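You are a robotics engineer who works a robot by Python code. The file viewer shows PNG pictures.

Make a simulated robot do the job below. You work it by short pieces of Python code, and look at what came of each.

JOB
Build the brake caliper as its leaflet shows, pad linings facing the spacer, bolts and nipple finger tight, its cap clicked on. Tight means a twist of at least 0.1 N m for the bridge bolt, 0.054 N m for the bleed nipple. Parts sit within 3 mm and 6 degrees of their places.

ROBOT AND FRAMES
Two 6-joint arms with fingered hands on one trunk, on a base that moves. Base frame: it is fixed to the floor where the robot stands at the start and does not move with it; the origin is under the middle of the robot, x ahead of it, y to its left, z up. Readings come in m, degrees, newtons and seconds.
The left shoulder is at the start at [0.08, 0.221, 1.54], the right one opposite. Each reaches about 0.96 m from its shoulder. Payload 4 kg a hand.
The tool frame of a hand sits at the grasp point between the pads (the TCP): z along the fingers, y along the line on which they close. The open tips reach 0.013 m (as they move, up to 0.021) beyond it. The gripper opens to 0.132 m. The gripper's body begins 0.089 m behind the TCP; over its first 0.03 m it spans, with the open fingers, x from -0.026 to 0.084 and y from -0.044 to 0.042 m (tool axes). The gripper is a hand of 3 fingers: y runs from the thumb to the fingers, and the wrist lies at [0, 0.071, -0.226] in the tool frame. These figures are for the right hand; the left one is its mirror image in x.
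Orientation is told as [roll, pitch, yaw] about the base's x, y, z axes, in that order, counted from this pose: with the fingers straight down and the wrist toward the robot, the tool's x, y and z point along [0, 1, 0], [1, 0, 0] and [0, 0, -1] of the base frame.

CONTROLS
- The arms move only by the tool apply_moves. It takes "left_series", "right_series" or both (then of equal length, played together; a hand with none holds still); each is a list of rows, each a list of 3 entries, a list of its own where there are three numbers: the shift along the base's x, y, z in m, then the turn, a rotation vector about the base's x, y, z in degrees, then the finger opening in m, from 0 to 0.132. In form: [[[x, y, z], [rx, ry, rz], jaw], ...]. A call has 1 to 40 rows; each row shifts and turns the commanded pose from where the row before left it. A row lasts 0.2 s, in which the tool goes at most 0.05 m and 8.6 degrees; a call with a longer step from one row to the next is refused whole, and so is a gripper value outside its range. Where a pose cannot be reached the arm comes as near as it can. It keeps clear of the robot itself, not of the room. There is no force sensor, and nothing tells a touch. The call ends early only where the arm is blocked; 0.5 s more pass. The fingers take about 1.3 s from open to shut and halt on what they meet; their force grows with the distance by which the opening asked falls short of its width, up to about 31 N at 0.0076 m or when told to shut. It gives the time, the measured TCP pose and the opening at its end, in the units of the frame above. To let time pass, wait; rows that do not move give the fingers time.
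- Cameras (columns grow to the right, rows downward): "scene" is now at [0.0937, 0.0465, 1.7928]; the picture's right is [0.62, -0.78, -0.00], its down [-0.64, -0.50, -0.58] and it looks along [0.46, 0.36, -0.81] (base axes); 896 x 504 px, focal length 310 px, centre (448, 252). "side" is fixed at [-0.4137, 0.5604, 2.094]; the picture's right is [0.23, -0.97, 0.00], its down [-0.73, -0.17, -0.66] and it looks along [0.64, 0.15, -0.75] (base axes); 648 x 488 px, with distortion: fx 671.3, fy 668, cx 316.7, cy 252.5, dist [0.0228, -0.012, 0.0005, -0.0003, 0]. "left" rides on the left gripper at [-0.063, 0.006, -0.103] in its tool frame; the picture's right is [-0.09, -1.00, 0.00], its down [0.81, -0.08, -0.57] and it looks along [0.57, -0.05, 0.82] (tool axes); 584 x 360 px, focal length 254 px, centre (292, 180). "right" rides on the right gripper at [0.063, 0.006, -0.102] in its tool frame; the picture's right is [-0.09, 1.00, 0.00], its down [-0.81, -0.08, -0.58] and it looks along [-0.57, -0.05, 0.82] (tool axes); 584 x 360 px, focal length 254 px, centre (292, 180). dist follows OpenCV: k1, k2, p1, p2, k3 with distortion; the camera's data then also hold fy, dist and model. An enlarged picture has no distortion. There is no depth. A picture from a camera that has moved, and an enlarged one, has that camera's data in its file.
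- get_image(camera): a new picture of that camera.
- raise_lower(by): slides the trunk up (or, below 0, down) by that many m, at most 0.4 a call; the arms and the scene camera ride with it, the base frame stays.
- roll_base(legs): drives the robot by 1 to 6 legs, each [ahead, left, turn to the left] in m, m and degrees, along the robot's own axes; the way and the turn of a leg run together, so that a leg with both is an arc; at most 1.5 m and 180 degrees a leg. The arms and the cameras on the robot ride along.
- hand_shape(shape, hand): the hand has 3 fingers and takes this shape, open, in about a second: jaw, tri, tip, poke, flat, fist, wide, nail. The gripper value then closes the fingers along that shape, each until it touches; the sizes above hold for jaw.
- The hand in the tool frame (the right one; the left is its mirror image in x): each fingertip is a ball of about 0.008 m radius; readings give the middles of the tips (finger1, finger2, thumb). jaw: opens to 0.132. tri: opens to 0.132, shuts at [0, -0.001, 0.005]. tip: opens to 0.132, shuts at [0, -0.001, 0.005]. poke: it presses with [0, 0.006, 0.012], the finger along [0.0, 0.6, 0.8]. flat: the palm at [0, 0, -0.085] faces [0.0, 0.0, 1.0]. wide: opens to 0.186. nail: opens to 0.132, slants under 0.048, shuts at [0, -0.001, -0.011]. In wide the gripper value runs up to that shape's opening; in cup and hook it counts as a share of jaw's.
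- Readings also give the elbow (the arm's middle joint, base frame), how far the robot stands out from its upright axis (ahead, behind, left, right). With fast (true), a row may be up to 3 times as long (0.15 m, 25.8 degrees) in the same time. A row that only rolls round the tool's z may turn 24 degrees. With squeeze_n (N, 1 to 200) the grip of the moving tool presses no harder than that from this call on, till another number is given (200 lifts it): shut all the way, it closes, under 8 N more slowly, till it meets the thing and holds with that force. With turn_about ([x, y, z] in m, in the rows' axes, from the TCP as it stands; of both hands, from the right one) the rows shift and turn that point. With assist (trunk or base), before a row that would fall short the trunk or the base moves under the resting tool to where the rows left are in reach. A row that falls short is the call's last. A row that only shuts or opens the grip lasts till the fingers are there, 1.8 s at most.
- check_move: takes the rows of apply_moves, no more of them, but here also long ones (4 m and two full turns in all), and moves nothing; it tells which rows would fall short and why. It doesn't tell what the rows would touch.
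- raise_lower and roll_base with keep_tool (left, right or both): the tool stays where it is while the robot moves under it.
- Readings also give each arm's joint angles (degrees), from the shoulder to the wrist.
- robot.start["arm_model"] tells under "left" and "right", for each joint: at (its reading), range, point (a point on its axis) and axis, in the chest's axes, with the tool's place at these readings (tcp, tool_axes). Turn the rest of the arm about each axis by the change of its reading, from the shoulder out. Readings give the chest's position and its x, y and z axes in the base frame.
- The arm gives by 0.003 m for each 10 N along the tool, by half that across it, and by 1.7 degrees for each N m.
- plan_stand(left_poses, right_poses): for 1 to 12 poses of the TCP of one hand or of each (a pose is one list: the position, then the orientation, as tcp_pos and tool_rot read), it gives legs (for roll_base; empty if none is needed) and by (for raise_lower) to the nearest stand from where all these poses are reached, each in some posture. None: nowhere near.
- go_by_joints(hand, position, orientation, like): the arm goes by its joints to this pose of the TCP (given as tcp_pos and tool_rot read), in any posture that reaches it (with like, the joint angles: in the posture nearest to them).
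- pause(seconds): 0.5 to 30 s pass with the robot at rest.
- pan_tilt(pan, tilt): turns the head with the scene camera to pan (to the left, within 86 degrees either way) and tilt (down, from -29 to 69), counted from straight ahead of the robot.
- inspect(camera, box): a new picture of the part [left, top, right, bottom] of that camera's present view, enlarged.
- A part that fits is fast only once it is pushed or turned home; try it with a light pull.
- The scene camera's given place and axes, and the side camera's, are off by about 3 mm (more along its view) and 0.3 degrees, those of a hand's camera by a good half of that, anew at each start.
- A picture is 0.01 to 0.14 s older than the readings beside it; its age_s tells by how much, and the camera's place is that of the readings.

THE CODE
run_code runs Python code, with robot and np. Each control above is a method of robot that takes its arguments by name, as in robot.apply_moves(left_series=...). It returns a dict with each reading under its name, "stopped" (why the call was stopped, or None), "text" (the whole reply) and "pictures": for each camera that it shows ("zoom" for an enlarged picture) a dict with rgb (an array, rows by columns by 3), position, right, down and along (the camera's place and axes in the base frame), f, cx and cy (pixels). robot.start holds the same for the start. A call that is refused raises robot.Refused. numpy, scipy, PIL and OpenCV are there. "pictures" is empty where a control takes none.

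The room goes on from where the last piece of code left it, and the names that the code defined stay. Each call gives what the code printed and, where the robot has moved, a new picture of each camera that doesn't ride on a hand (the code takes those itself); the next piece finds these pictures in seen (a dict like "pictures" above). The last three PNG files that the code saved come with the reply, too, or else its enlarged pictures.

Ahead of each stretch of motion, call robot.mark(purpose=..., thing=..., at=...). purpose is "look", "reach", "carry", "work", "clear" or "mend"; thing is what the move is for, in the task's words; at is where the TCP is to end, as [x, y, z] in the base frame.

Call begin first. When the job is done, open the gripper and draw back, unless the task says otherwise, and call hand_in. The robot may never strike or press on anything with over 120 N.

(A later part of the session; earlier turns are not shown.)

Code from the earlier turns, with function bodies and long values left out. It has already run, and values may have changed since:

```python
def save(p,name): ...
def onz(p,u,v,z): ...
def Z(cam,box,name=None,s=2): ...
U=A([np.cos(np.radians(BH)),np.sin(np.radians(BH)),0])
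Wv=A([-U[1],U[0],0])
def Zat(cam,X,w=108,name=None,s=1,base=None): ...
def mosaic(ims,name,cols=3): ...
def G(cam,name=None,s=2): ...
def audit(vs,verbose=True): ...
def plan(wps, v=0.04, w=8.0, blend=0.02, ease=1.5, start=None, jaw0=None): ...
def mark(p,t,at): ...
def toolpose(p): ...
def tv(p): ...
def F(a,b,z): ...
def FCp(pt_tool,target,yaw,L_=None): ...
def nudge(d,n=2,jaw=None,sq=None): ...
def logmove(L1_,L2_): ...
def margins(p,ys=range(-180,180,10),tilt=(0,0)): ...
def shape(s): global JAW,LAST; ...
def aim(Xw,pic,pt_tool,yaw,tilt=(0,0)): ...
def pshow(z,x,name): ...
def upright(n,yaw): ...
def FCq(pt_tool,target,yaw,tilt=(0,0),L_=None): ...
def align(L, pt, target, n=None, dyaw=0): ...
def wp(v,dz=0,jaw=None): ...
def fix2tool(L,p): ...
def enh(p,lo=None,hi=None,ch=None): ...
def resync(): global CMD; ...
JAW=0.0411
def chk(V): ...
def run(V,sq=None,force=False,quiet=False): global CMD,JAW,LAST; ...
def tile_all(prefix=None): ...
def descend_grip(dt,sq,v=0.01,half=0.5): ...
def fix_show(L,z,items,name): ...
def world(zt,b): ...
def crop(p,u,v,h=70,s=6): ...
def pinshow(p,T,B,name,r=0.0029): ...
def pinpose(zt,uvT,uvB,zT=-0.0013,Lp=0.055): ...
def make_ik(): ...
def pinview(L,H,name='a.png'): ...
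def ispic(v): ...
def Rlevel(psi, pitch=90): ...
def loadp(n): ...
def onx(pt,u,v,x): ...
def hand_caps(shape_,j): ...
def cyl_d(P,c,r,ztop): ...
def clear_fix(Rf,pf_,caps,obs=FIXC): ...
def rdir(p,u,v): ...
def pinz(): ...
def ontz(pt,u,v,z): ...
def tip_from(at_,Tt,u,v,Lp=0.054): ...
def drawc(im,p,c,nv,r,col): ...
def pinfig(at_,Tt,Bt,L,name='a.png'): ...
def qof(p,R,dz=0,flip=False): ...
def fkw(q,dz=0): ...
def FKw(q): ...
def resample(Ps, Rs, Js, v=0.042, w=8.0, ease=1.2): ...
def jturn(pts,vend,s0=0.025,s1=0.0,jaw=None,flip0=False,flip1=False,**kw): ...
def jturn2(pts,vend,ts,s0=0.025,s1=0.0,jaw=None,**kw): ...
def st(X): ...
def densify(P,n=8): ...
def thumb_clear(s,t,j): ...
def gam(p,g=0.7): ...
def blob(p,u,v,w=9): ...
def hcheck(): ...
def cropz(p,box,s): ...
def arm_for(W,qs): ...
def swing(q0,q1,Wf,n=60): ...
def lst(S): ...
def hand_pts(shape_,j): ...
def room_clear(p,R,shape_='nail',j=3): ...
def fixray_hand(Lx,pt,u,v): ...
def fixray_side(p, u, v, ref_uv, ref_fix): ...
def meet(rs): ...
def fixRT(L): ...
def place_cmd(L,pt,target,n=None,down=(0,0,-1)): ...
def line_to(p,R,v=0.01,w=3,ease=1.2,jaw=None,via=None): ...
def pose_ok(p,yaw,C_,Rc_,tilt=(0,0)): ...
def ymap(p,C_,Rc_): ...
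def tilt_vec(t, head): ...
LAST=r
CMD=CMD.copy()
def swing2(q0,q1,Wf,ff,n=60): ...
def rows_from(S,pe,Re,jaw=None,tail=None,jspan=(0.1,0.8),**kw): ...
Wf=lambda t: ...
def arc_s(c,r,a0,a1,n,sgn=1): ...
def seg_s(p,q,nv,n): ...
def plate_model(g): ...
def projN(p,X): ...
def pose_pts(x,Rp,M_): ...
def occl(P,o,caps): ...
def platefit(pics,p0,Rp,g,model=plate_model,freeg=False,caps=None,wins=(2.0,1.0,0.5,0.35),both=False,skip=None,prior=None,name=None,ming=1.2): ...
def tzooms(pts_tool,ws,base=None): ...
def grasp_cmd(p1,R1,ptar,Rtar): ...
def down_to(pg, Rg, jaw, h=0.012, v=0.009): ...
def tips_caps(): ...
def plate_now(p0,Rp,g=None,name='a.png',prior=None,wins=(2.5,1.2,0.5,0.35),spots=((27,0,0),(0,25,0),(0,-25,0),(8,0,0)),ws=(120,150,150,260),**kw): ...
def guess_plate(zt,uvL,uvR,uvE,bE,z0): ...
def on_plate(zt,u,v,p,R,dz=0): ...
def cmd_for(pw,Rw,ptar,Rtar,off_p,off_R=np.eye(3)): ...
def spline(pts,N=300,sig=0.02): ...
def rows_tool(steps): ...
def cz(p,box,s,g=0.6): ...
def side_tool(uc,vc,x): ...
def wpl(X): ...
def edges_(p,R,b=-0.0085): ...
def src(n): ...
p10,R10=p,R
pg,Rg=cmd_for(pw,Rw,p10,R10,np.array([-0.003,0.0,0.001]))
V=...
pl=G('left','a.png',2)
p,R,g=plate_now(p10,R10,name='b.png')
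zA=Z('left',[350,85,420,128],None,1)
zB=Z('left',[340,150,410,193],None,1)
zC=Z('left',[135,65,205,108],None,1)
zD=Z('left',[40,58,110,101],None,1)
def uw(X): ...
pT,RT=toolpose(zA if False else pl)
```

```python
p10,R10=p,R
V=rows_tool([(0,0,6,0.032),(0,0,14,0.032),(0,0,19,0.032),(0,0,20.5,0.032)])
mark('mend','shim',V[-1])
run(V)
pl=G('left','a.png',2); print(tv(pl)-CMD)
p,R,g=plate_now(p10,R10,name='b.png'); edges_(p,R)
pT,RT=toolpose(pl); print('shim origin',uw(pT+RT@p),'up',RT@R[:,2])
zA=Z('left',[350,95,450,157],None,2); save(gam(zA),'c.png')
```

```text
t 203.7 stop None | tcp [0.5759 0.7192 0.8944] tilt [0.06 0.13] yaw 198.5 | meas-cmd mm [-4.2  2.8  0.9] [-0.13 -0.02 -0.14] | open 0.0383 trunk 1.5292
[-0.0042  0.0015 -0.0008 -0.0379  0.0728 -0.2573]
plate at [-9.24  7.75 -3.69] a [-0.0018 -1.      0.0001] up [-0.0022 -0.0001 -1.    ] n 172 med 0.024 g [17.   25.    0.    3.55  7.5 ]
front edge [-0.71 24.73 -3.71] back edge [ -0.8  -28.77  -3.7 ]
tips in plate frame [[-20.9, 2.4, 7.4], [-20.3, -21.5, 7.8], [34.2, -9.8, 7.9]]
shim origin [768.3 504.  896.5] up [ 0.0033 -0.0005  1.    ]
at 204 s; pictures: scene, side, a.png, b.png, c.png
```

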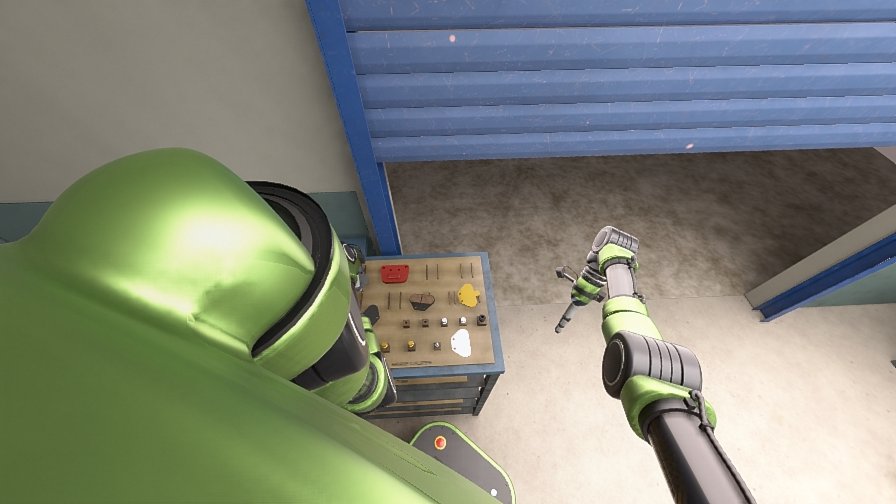

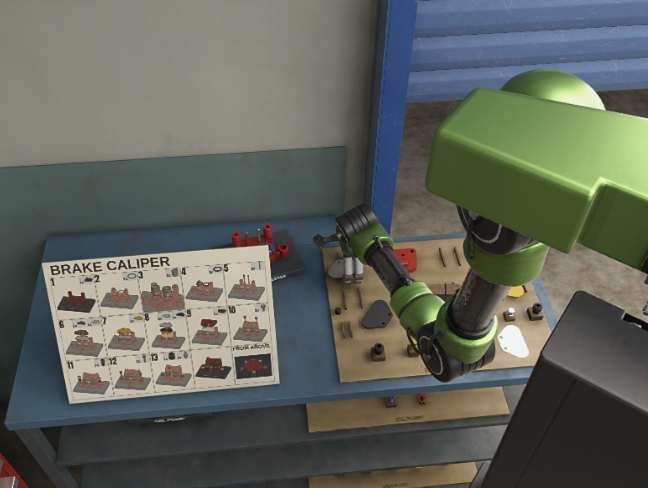

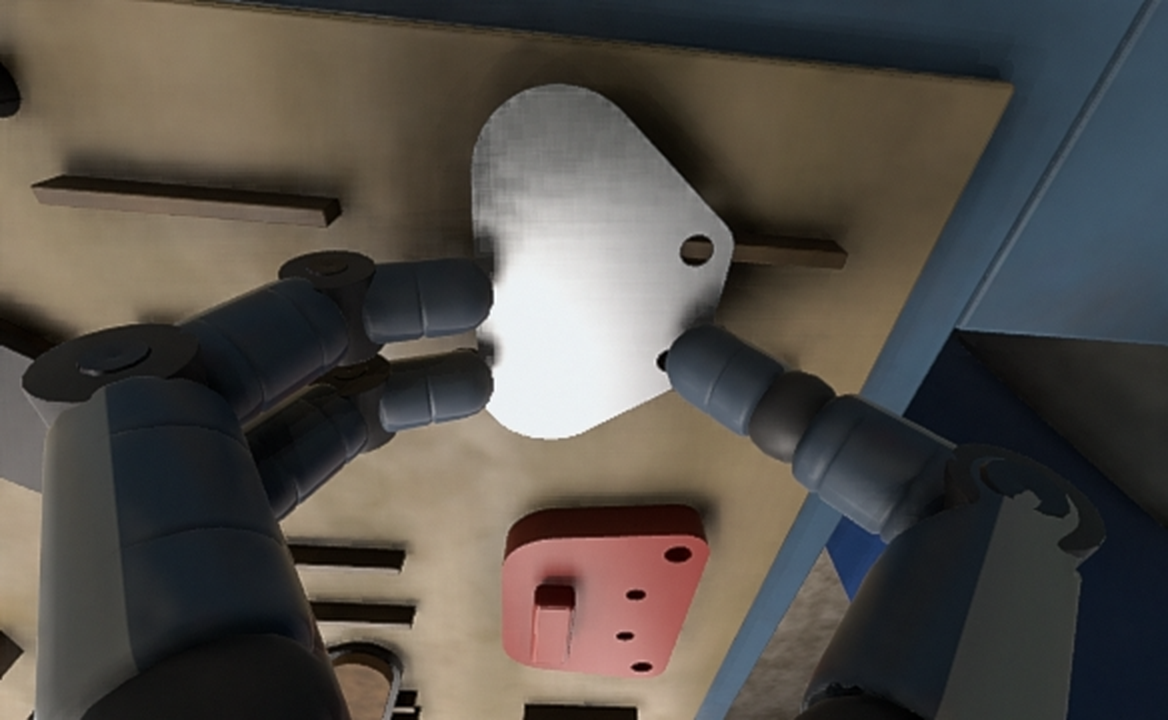

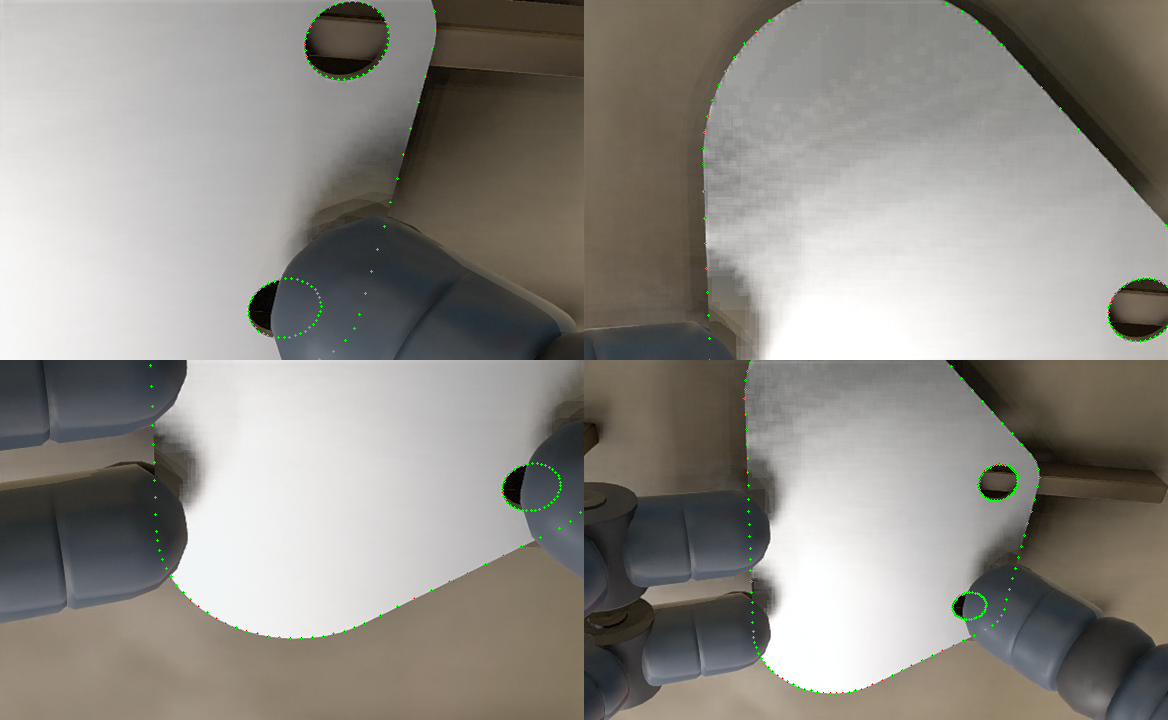

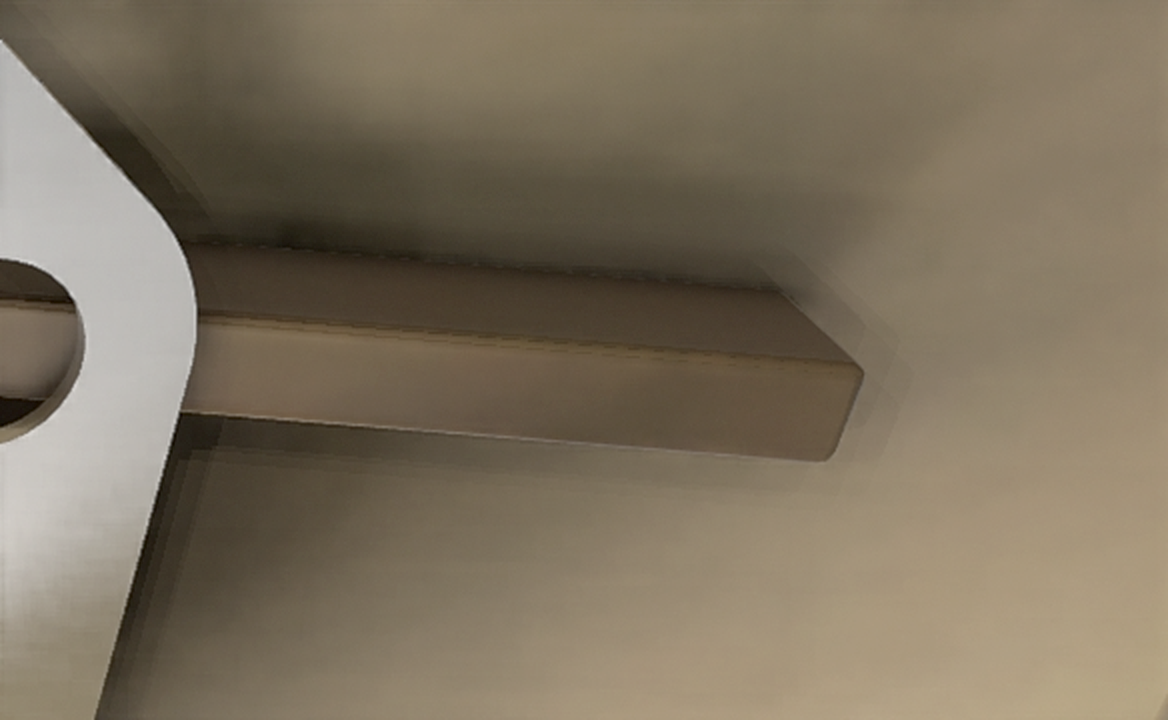

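```python
zC=Z('left',[120,85,190,128],None,1); zD=Z('left',[5,74,75,117],None,1)
mosaic([gam(z)['rgb'] for z in (zC,zD)],'a.png',2)
```

```text
at 204 s; pictures: a.png
```

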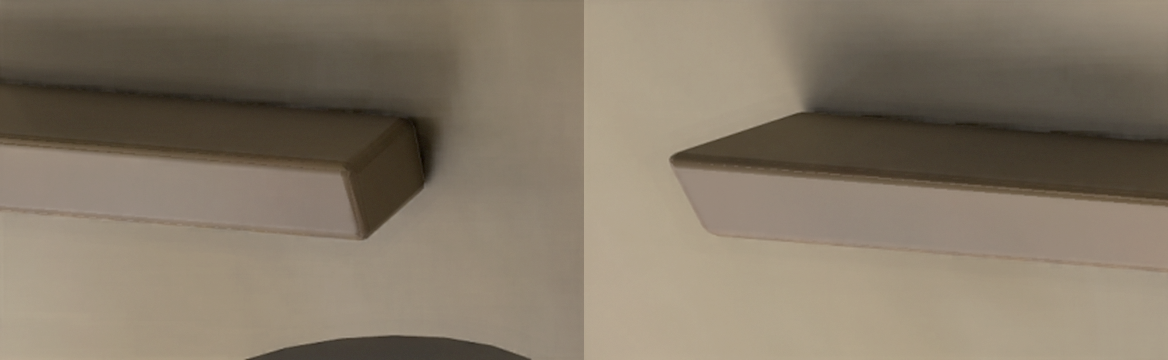

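```python
for zz in (0.8935,0.8945,0.8955):
    pts=[onz(zC,346,166,zz),onz(zC,364,241,zz),onz(zD,668-584,159,zz),onz(zD,708-584,236,zz),onz(zA,865,367,zz),onz(zA,830,464,zz)]
    print(zz,[uw(x).tolist() for x in pts], np.linalg.norm(pts[0]-pts[2]),np.linalg.norm(pts[1]-pts[3]),np.linalg.norm(pts[0]-pts[4]))
```

```text
0.8935 [[720.6, 518.8, 893.5], [720.7, 515.0, 893.5], [663.6, 518.6, 893.5], [663.5, 514.9, 893.5], [830.7, 519.0, 893.5], [830.9, 515.1, 893.5]] 0.05698467908509667 0.05713103724914772 0.11015140107359182
0.8945 [[721.0, 519.2, 894.5], [721.2, 515.4, 894.5], [664.6, 519.0, 894.5], [664.6, 515.3, 894.5], [830.1, 519.4, 894.5], [830.3, 515.5, 894.5]] 0.05642873099646153 0.05657366127598523 0.1090767532582398
0.8955 [[721.5, 519.5, 895.5], [721.7, 515.8, 895.5], [665.7, 519.3, 895.5], [665.6, 515.7, 895.5], [829.5, 519.7, 895.5], [829.7, 515.9, 895.5]] 0.055872782907826476 0.05601628530282283 0.10800210544288764
at 204 s; pictures: none, as the robot has not moved
```

```python
V=rows_tool([(0,0,0,0.040),(0,-1.2,0,0.044),(0,-2.5,0,0.048),(0,-2.5,0,0.048)])
run(V)
print(LAST['left_fingertips'])
pl=G('left','a.png',2); print(tv(pl)-CMD)
p,R,g=plate_now(p10+[0,0.0025,0],R10,name='b.png'); edges_(p,R)
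```

```text
t 204.8 stop None | tcp [0.5791 0.7181 0.8933] tilt [0.06 0.13] yaw 198.5 | meas-cmd mm [-3.3  0.9 -0.2] [-0.13 -0.02 -0.14] | open 0.048 trunk 1.5292
[[-0.0123, 0.0318, -0.0109], [0.0116, 0.032, -0.0114], [-0.0005, -0.0341, -0.0125]]
[-0.0023  0.0008  0.0006 -0.0449 -0.0915 -0.0807]
plate at [-9.9   9.85 -3.33] a [-0.0008 -1.      0.0006] up [-0.0037 -0.0006 -1.    ] n 242 med 0.024 g [17.   25.    0.    3.55  7.5 ]
front edge [-1.39 26.84 -3.38] back edge [ -1.43 -26.66  -3.34]
tips in plate frame [[-23.3, 2.0, 7.6], [-23.5, -21.9, 8.0], [42.6, -9.9, 9.2]]
at 205 s; pictures: scene, side, a.png, b.png
```

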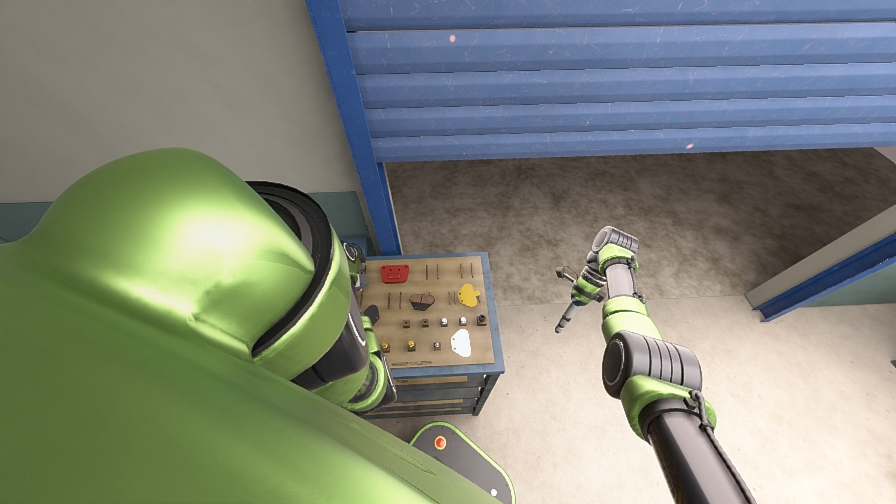

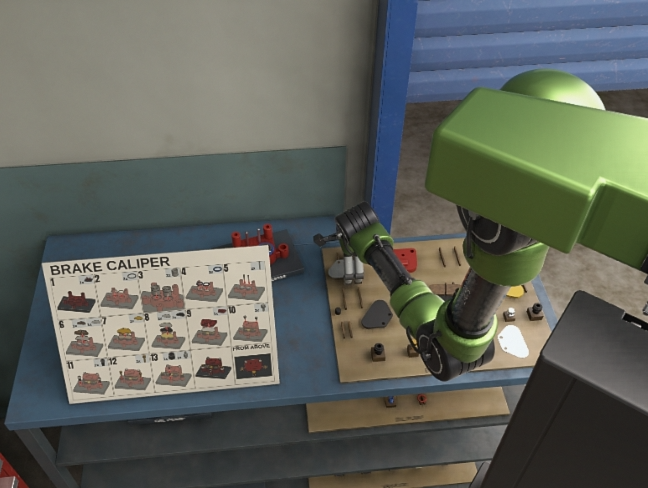

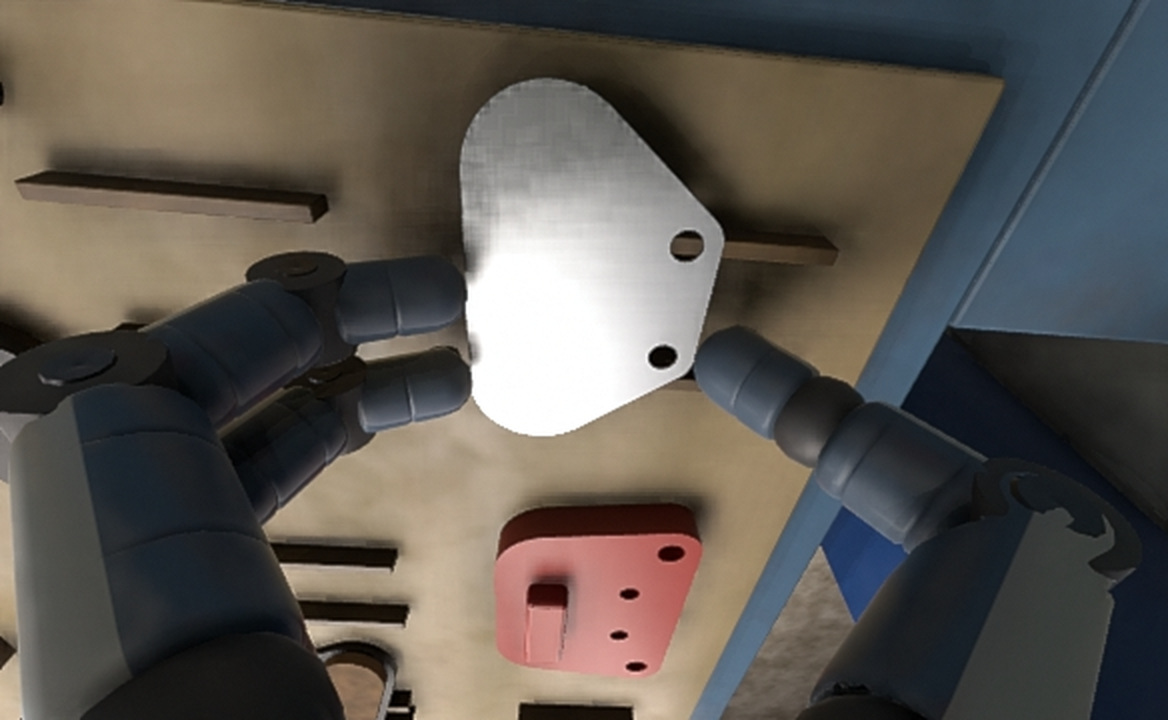

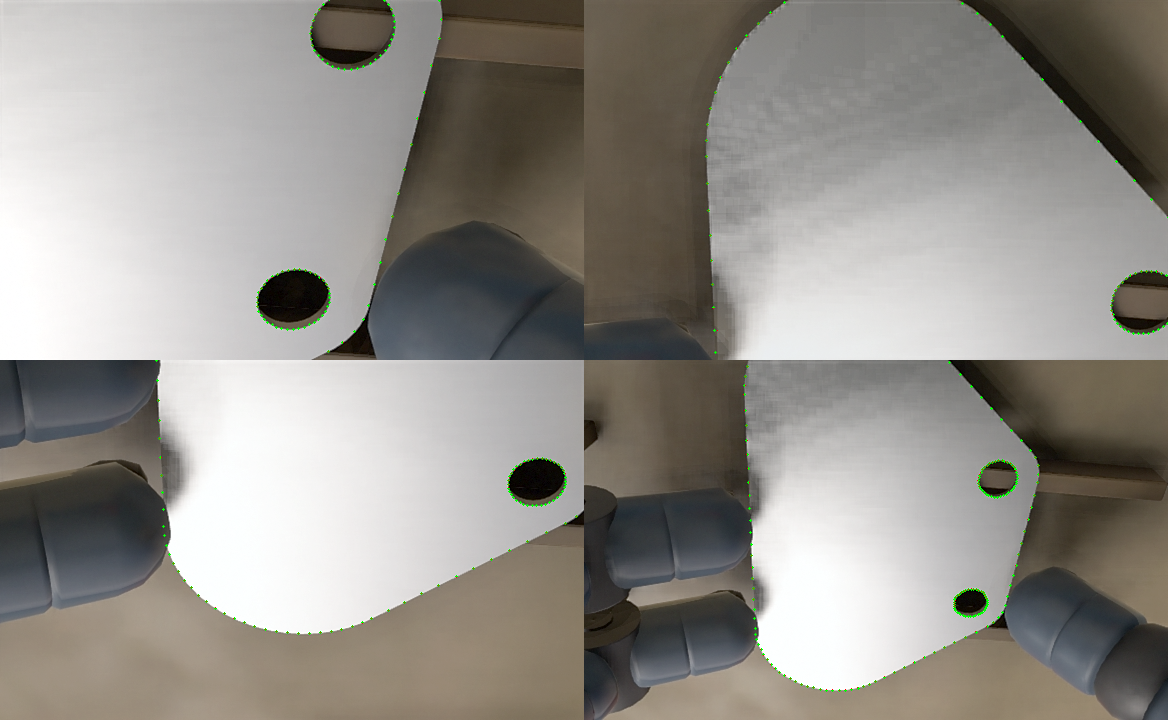

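```python
V=rows_tool([(-4,0,0.3,0.048),(-9,0,1.0,0.048),(-10,0,1.3,0.048),(-10,0.3,1.4,0.044),(-10,1.0,1.6,0.040),(-10,1.6,1.6,0.032),(-10,1.6,1.6,0.032)])
run(V,sq=8)
print(LAST['left_fingertips'])
pl=G('left','a.png',2); print(tv(pl)-CMD)
p,R,g=plate_now(np.array([0,0.008,-0.004]),R10,name='b.png'); edges_(p,R,0)
```

```text
t 207.0 stop None | tcp [0.5736 0.7281 0.8932] tilt [0.09 0.03] yaw 198.5 | meas-cmd mm [-4.1  2.   1.2] [-0.09 -0.12 -0.14] | open 0.0409 trunk 1.5292
[[-0.0123, 0.0273, -0.0112], [0.012, 0.0281, -0.0111], [0.0003, -0.0288, -0.0128]]
[-0.0038  0.0015  0.0016 -0.0831 -0.0355 -0.1161]
plate at [ 0.33  8.35 -4.25] a [ 0.0022 -1.      0.0087] up [-0.0036 -0.0087 -1.    ] n 227 med 0.023 g [17.   25.    0.    3.55  7.5 ]
front edge [ 0.29 25.35 -4.4 ] back edge [  0.41 -28.15  -3.93]
tips in plate frame [[-20.3, 12.2, 6.8], [-21.1, -12.1, 6.6], [35.8, -0.3, 8.9]]
at 207 s; pictures: scene, side, a.png, b.png
```

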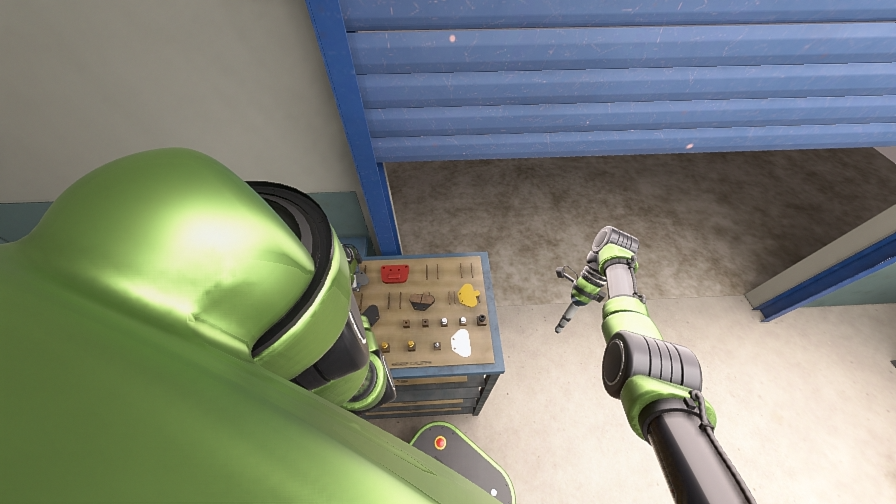

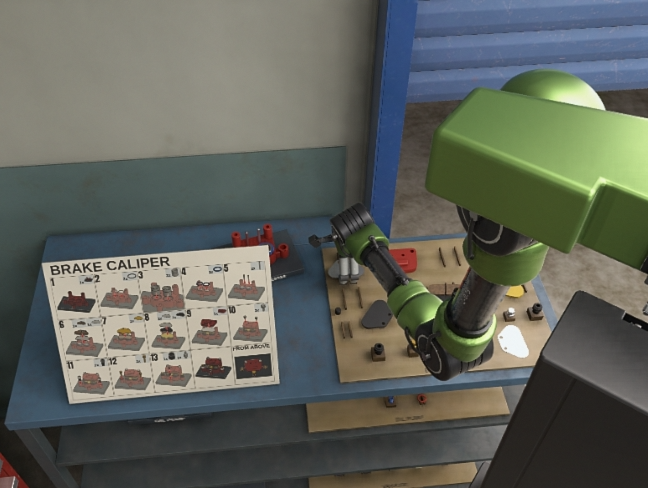

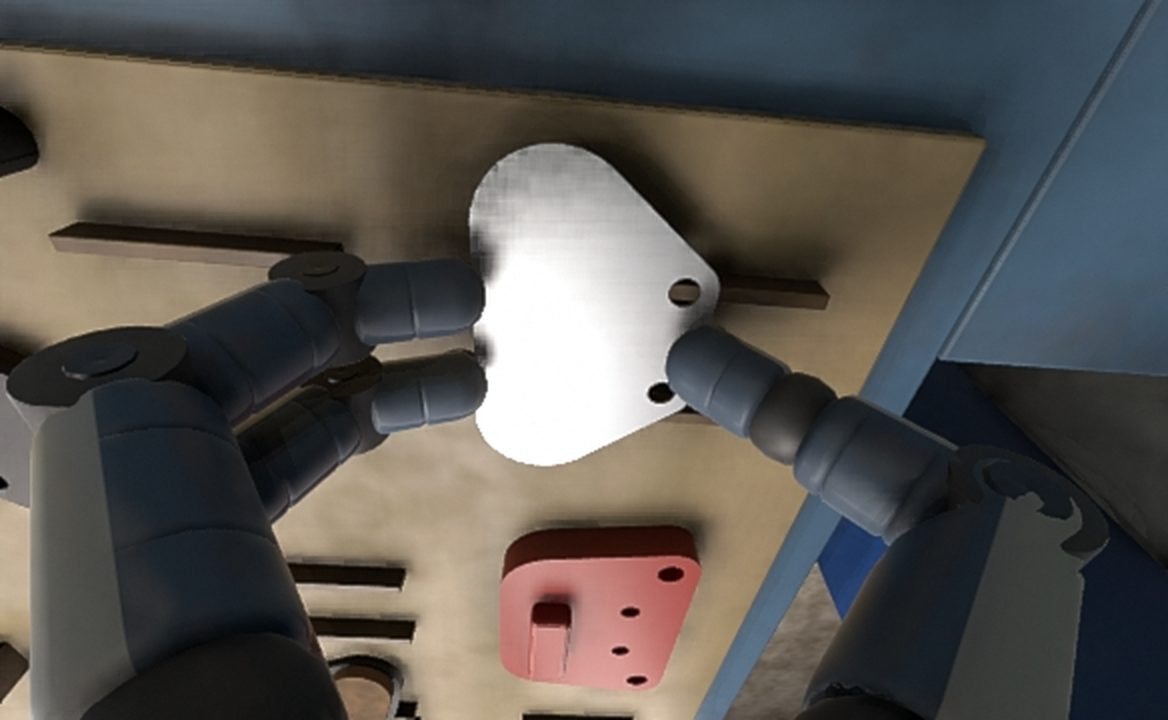

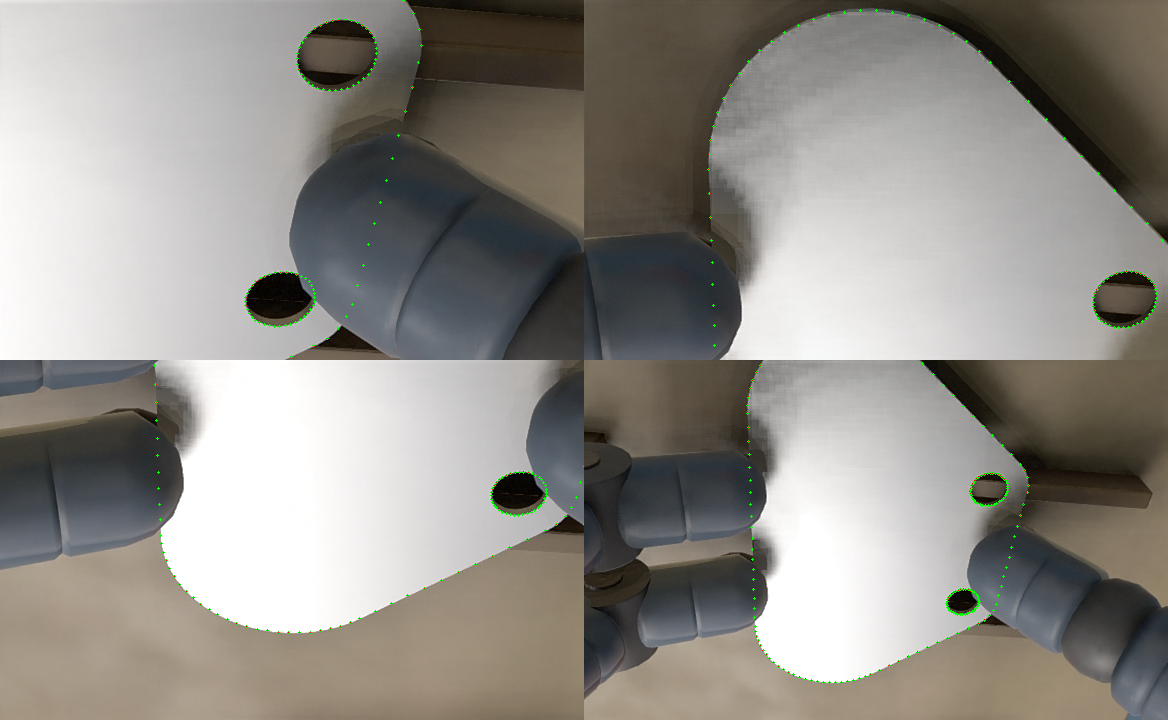

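```python
V=rows_tool([(0,0,-1,0.032),(0,0,-3,0.032),(0,0,-7,0.032),(0,0,-12,0.032)])
mark('carry','shim',F(0.007,0,0.06))
run(V,sq=8)
print(LAST['left_fingertips'])
pl=G('left','a.png',2); print(tv(pl)-CMD)
p,R,g=plate_now(np.array([0,0.008,-0.004]),R10,name='b.png'); edges_(p,R,0)
```

```text
t 208.2 stop None | tcp [0.5744 0.7272 0.9032] tilt [0.06 0.13] yaw 198.5 | meas-cmd mm [-3.4  1.1 -0.8] [-0.13 -0.02 -0.14] | open 0.0358 trunk 1.5292
[[-0.012, 0.0261, -0.0113], [0.0129, 0.026, -0.0109], [0.0002, -0.0257, -0.0123]]
[-0.0053  0.0015  0.     -0.0628  0.036  -0.1217]
plate at [ 0.23  5.97 -2.78] a [ 0.0005 -1.      0.0063] up [-0.029  -0.0063 -0.9996] n 193 med 0.027 g [17.   25.    0.    3.55  7.5 ]
front edge [ 0.22 22.97 -2.89] back edge [  0.25 -30.53  -2.55]
tips in plate frame [[-21.5, 11.6, 8.7], [-21.4, -13.3, 7.6], [30.3, -0.6, 9.7]]
at 208 s; pictures: scene, side, a.png, b.png
```

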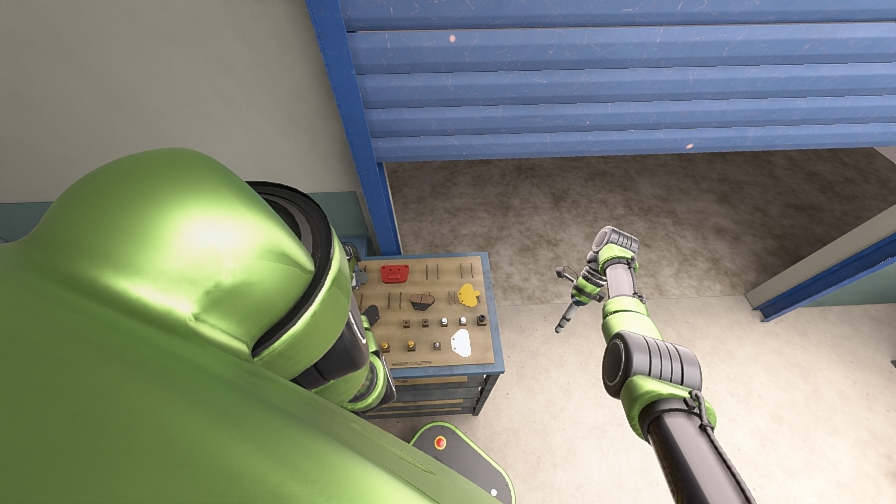

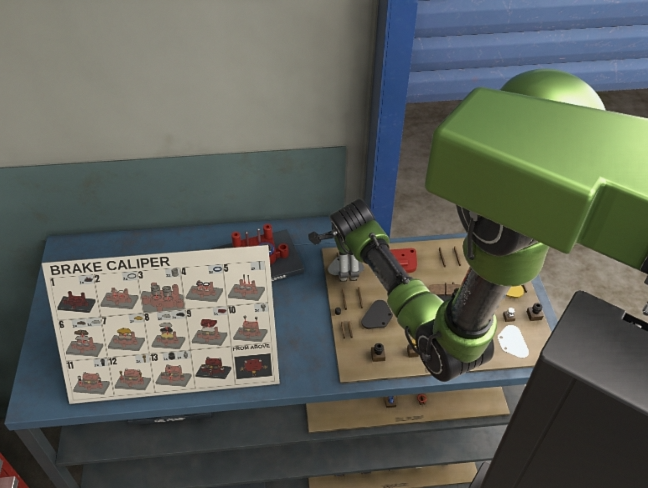

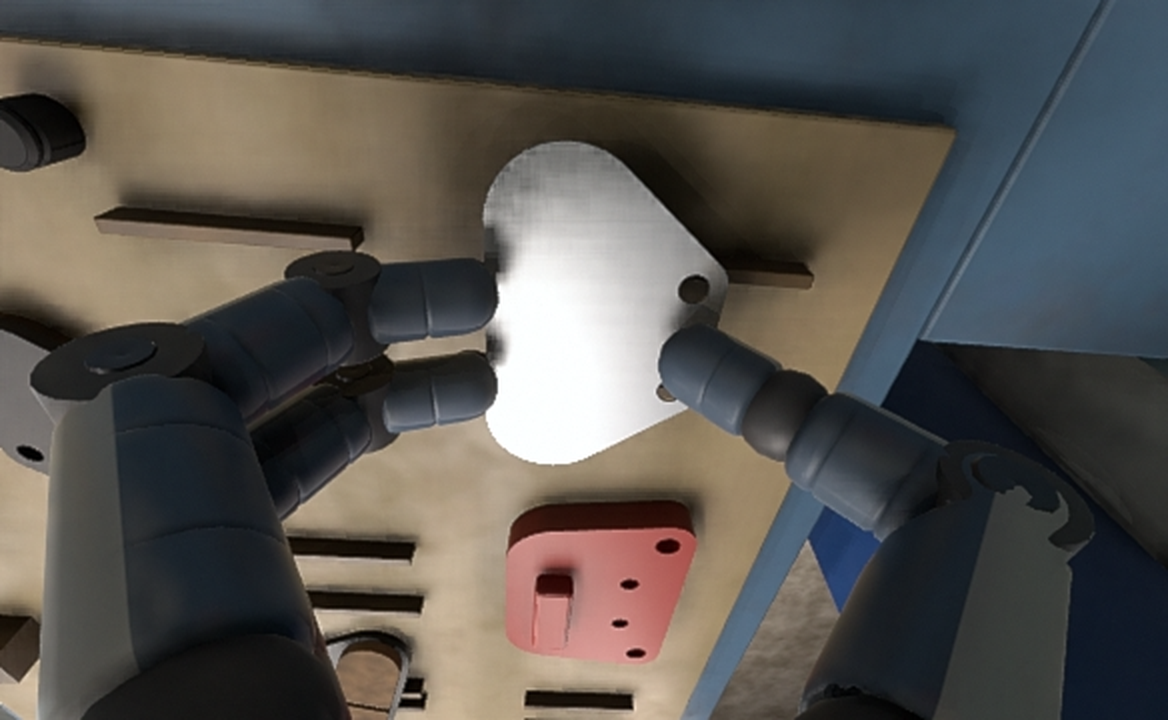

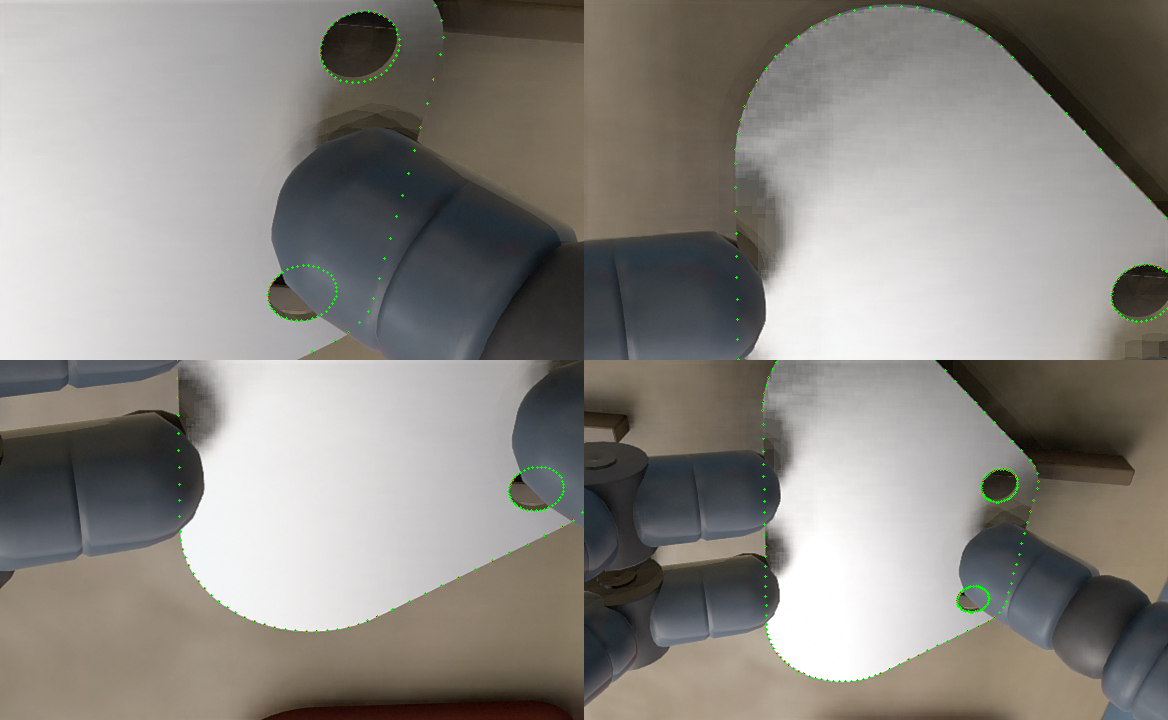

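```python
p11,R11=p,R
z1=Z('left',[320,140,400,190],None,2); save(gam(z1,0.55),'a.png')
z2=Z('left',[200,115,290,220],None,2); save(gam(z2,0.55),'b.png')
s_now=G('side')
z3=Zat('side',CMD[:3]+[0,0,0.008],108,None,2,base=s_now); save(gam(z3,0.7),'c.png')
```

```text
at 208 s; pictures: a.png, b.png, c.png
```

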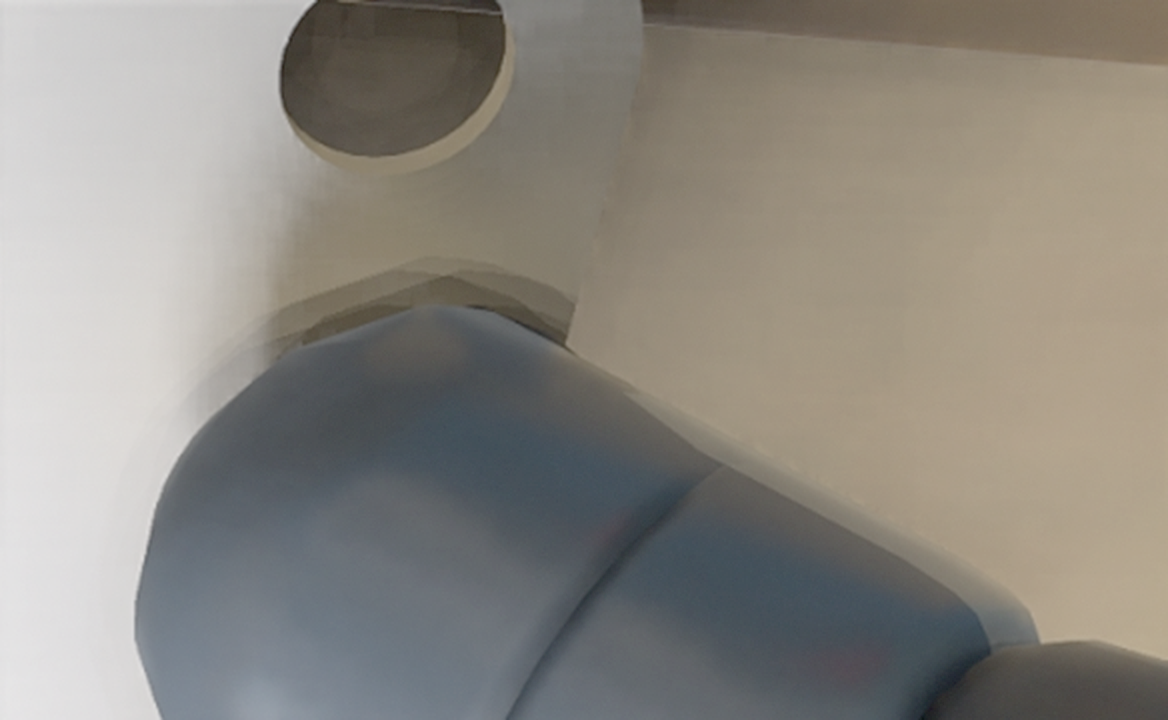

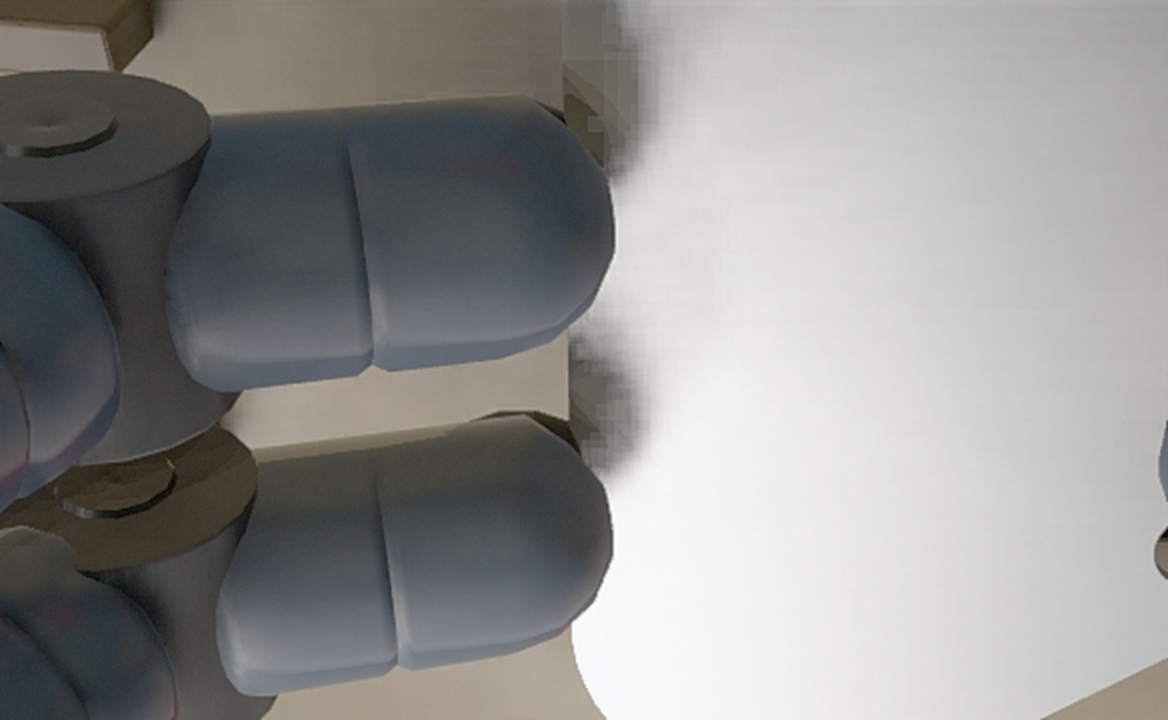

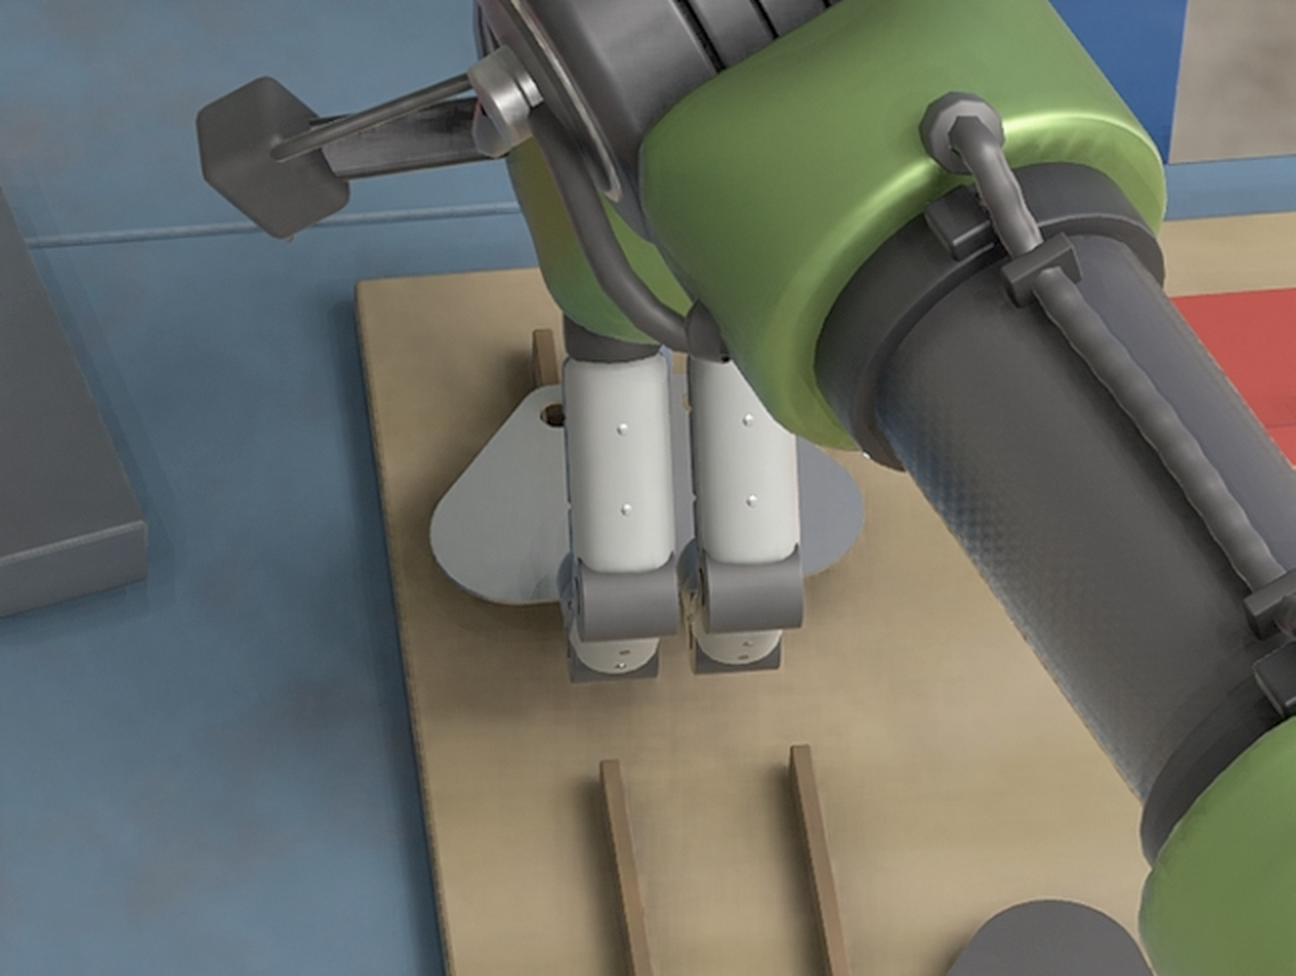

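```python
pg=CMD[:3]+np.array([-0.003,0.045,0.006])
V=plan([(*pg,CMD[5]+3,JAW,CMD[3],CMD[4])],v=0.02)
print(len(V),audit(V))
run(V)
print(LAST['left_fingertips'])
pl=G('left','a.png',2); print(tv(pl)-CMD)
p,R,g=plate_now(p11,R11,name='b.png'); edges_(p,R,0)
```

```text
4 {'joint': (17.289, 0), 'elbow': (87.385, 3), 'leaf': (0.097, 3), 'camleaf': (0.168, 3), 'post': (0.07, 0), 'wall': (0.123, 3)}
t 209.5 stop None | tcp [0.5705 0.7724 0.9107] tilt [-0.02 -0.22] yaw 201.6 | meas-cmd mm [-4.3  1.3  0.7] [-0.21 -0.37 -0.04] | open 0.0358 trunk 1.5292
[[-0.012, 0.0261, -0.0113], [0.0129, 0.026, -0.0109], [0.0002, -0.0257, -0.0123]]
[-0.0038  0.0006  0.0007 -0.189  -0.2506 -0.2206]
plate at [ 0.26  5.92 -2.83] a [-0.0003 -1.      0.0096] up [-0.0281 -0.0096 -0.9996] n 194 med 0.026 g [17.   25.    0.    3.55  7.5 ]
front edge [ 0.26 22.92 -2.99] back edge [  0.25 -30.58  -2.48]
tips in plate frame [[-21.6, 11.6, 8.6], [-21.5, -13.3, 7.5], [30.2, -0.6, 9.7]]
at 210 s; pictures: scene, side, a.png, b.png
```

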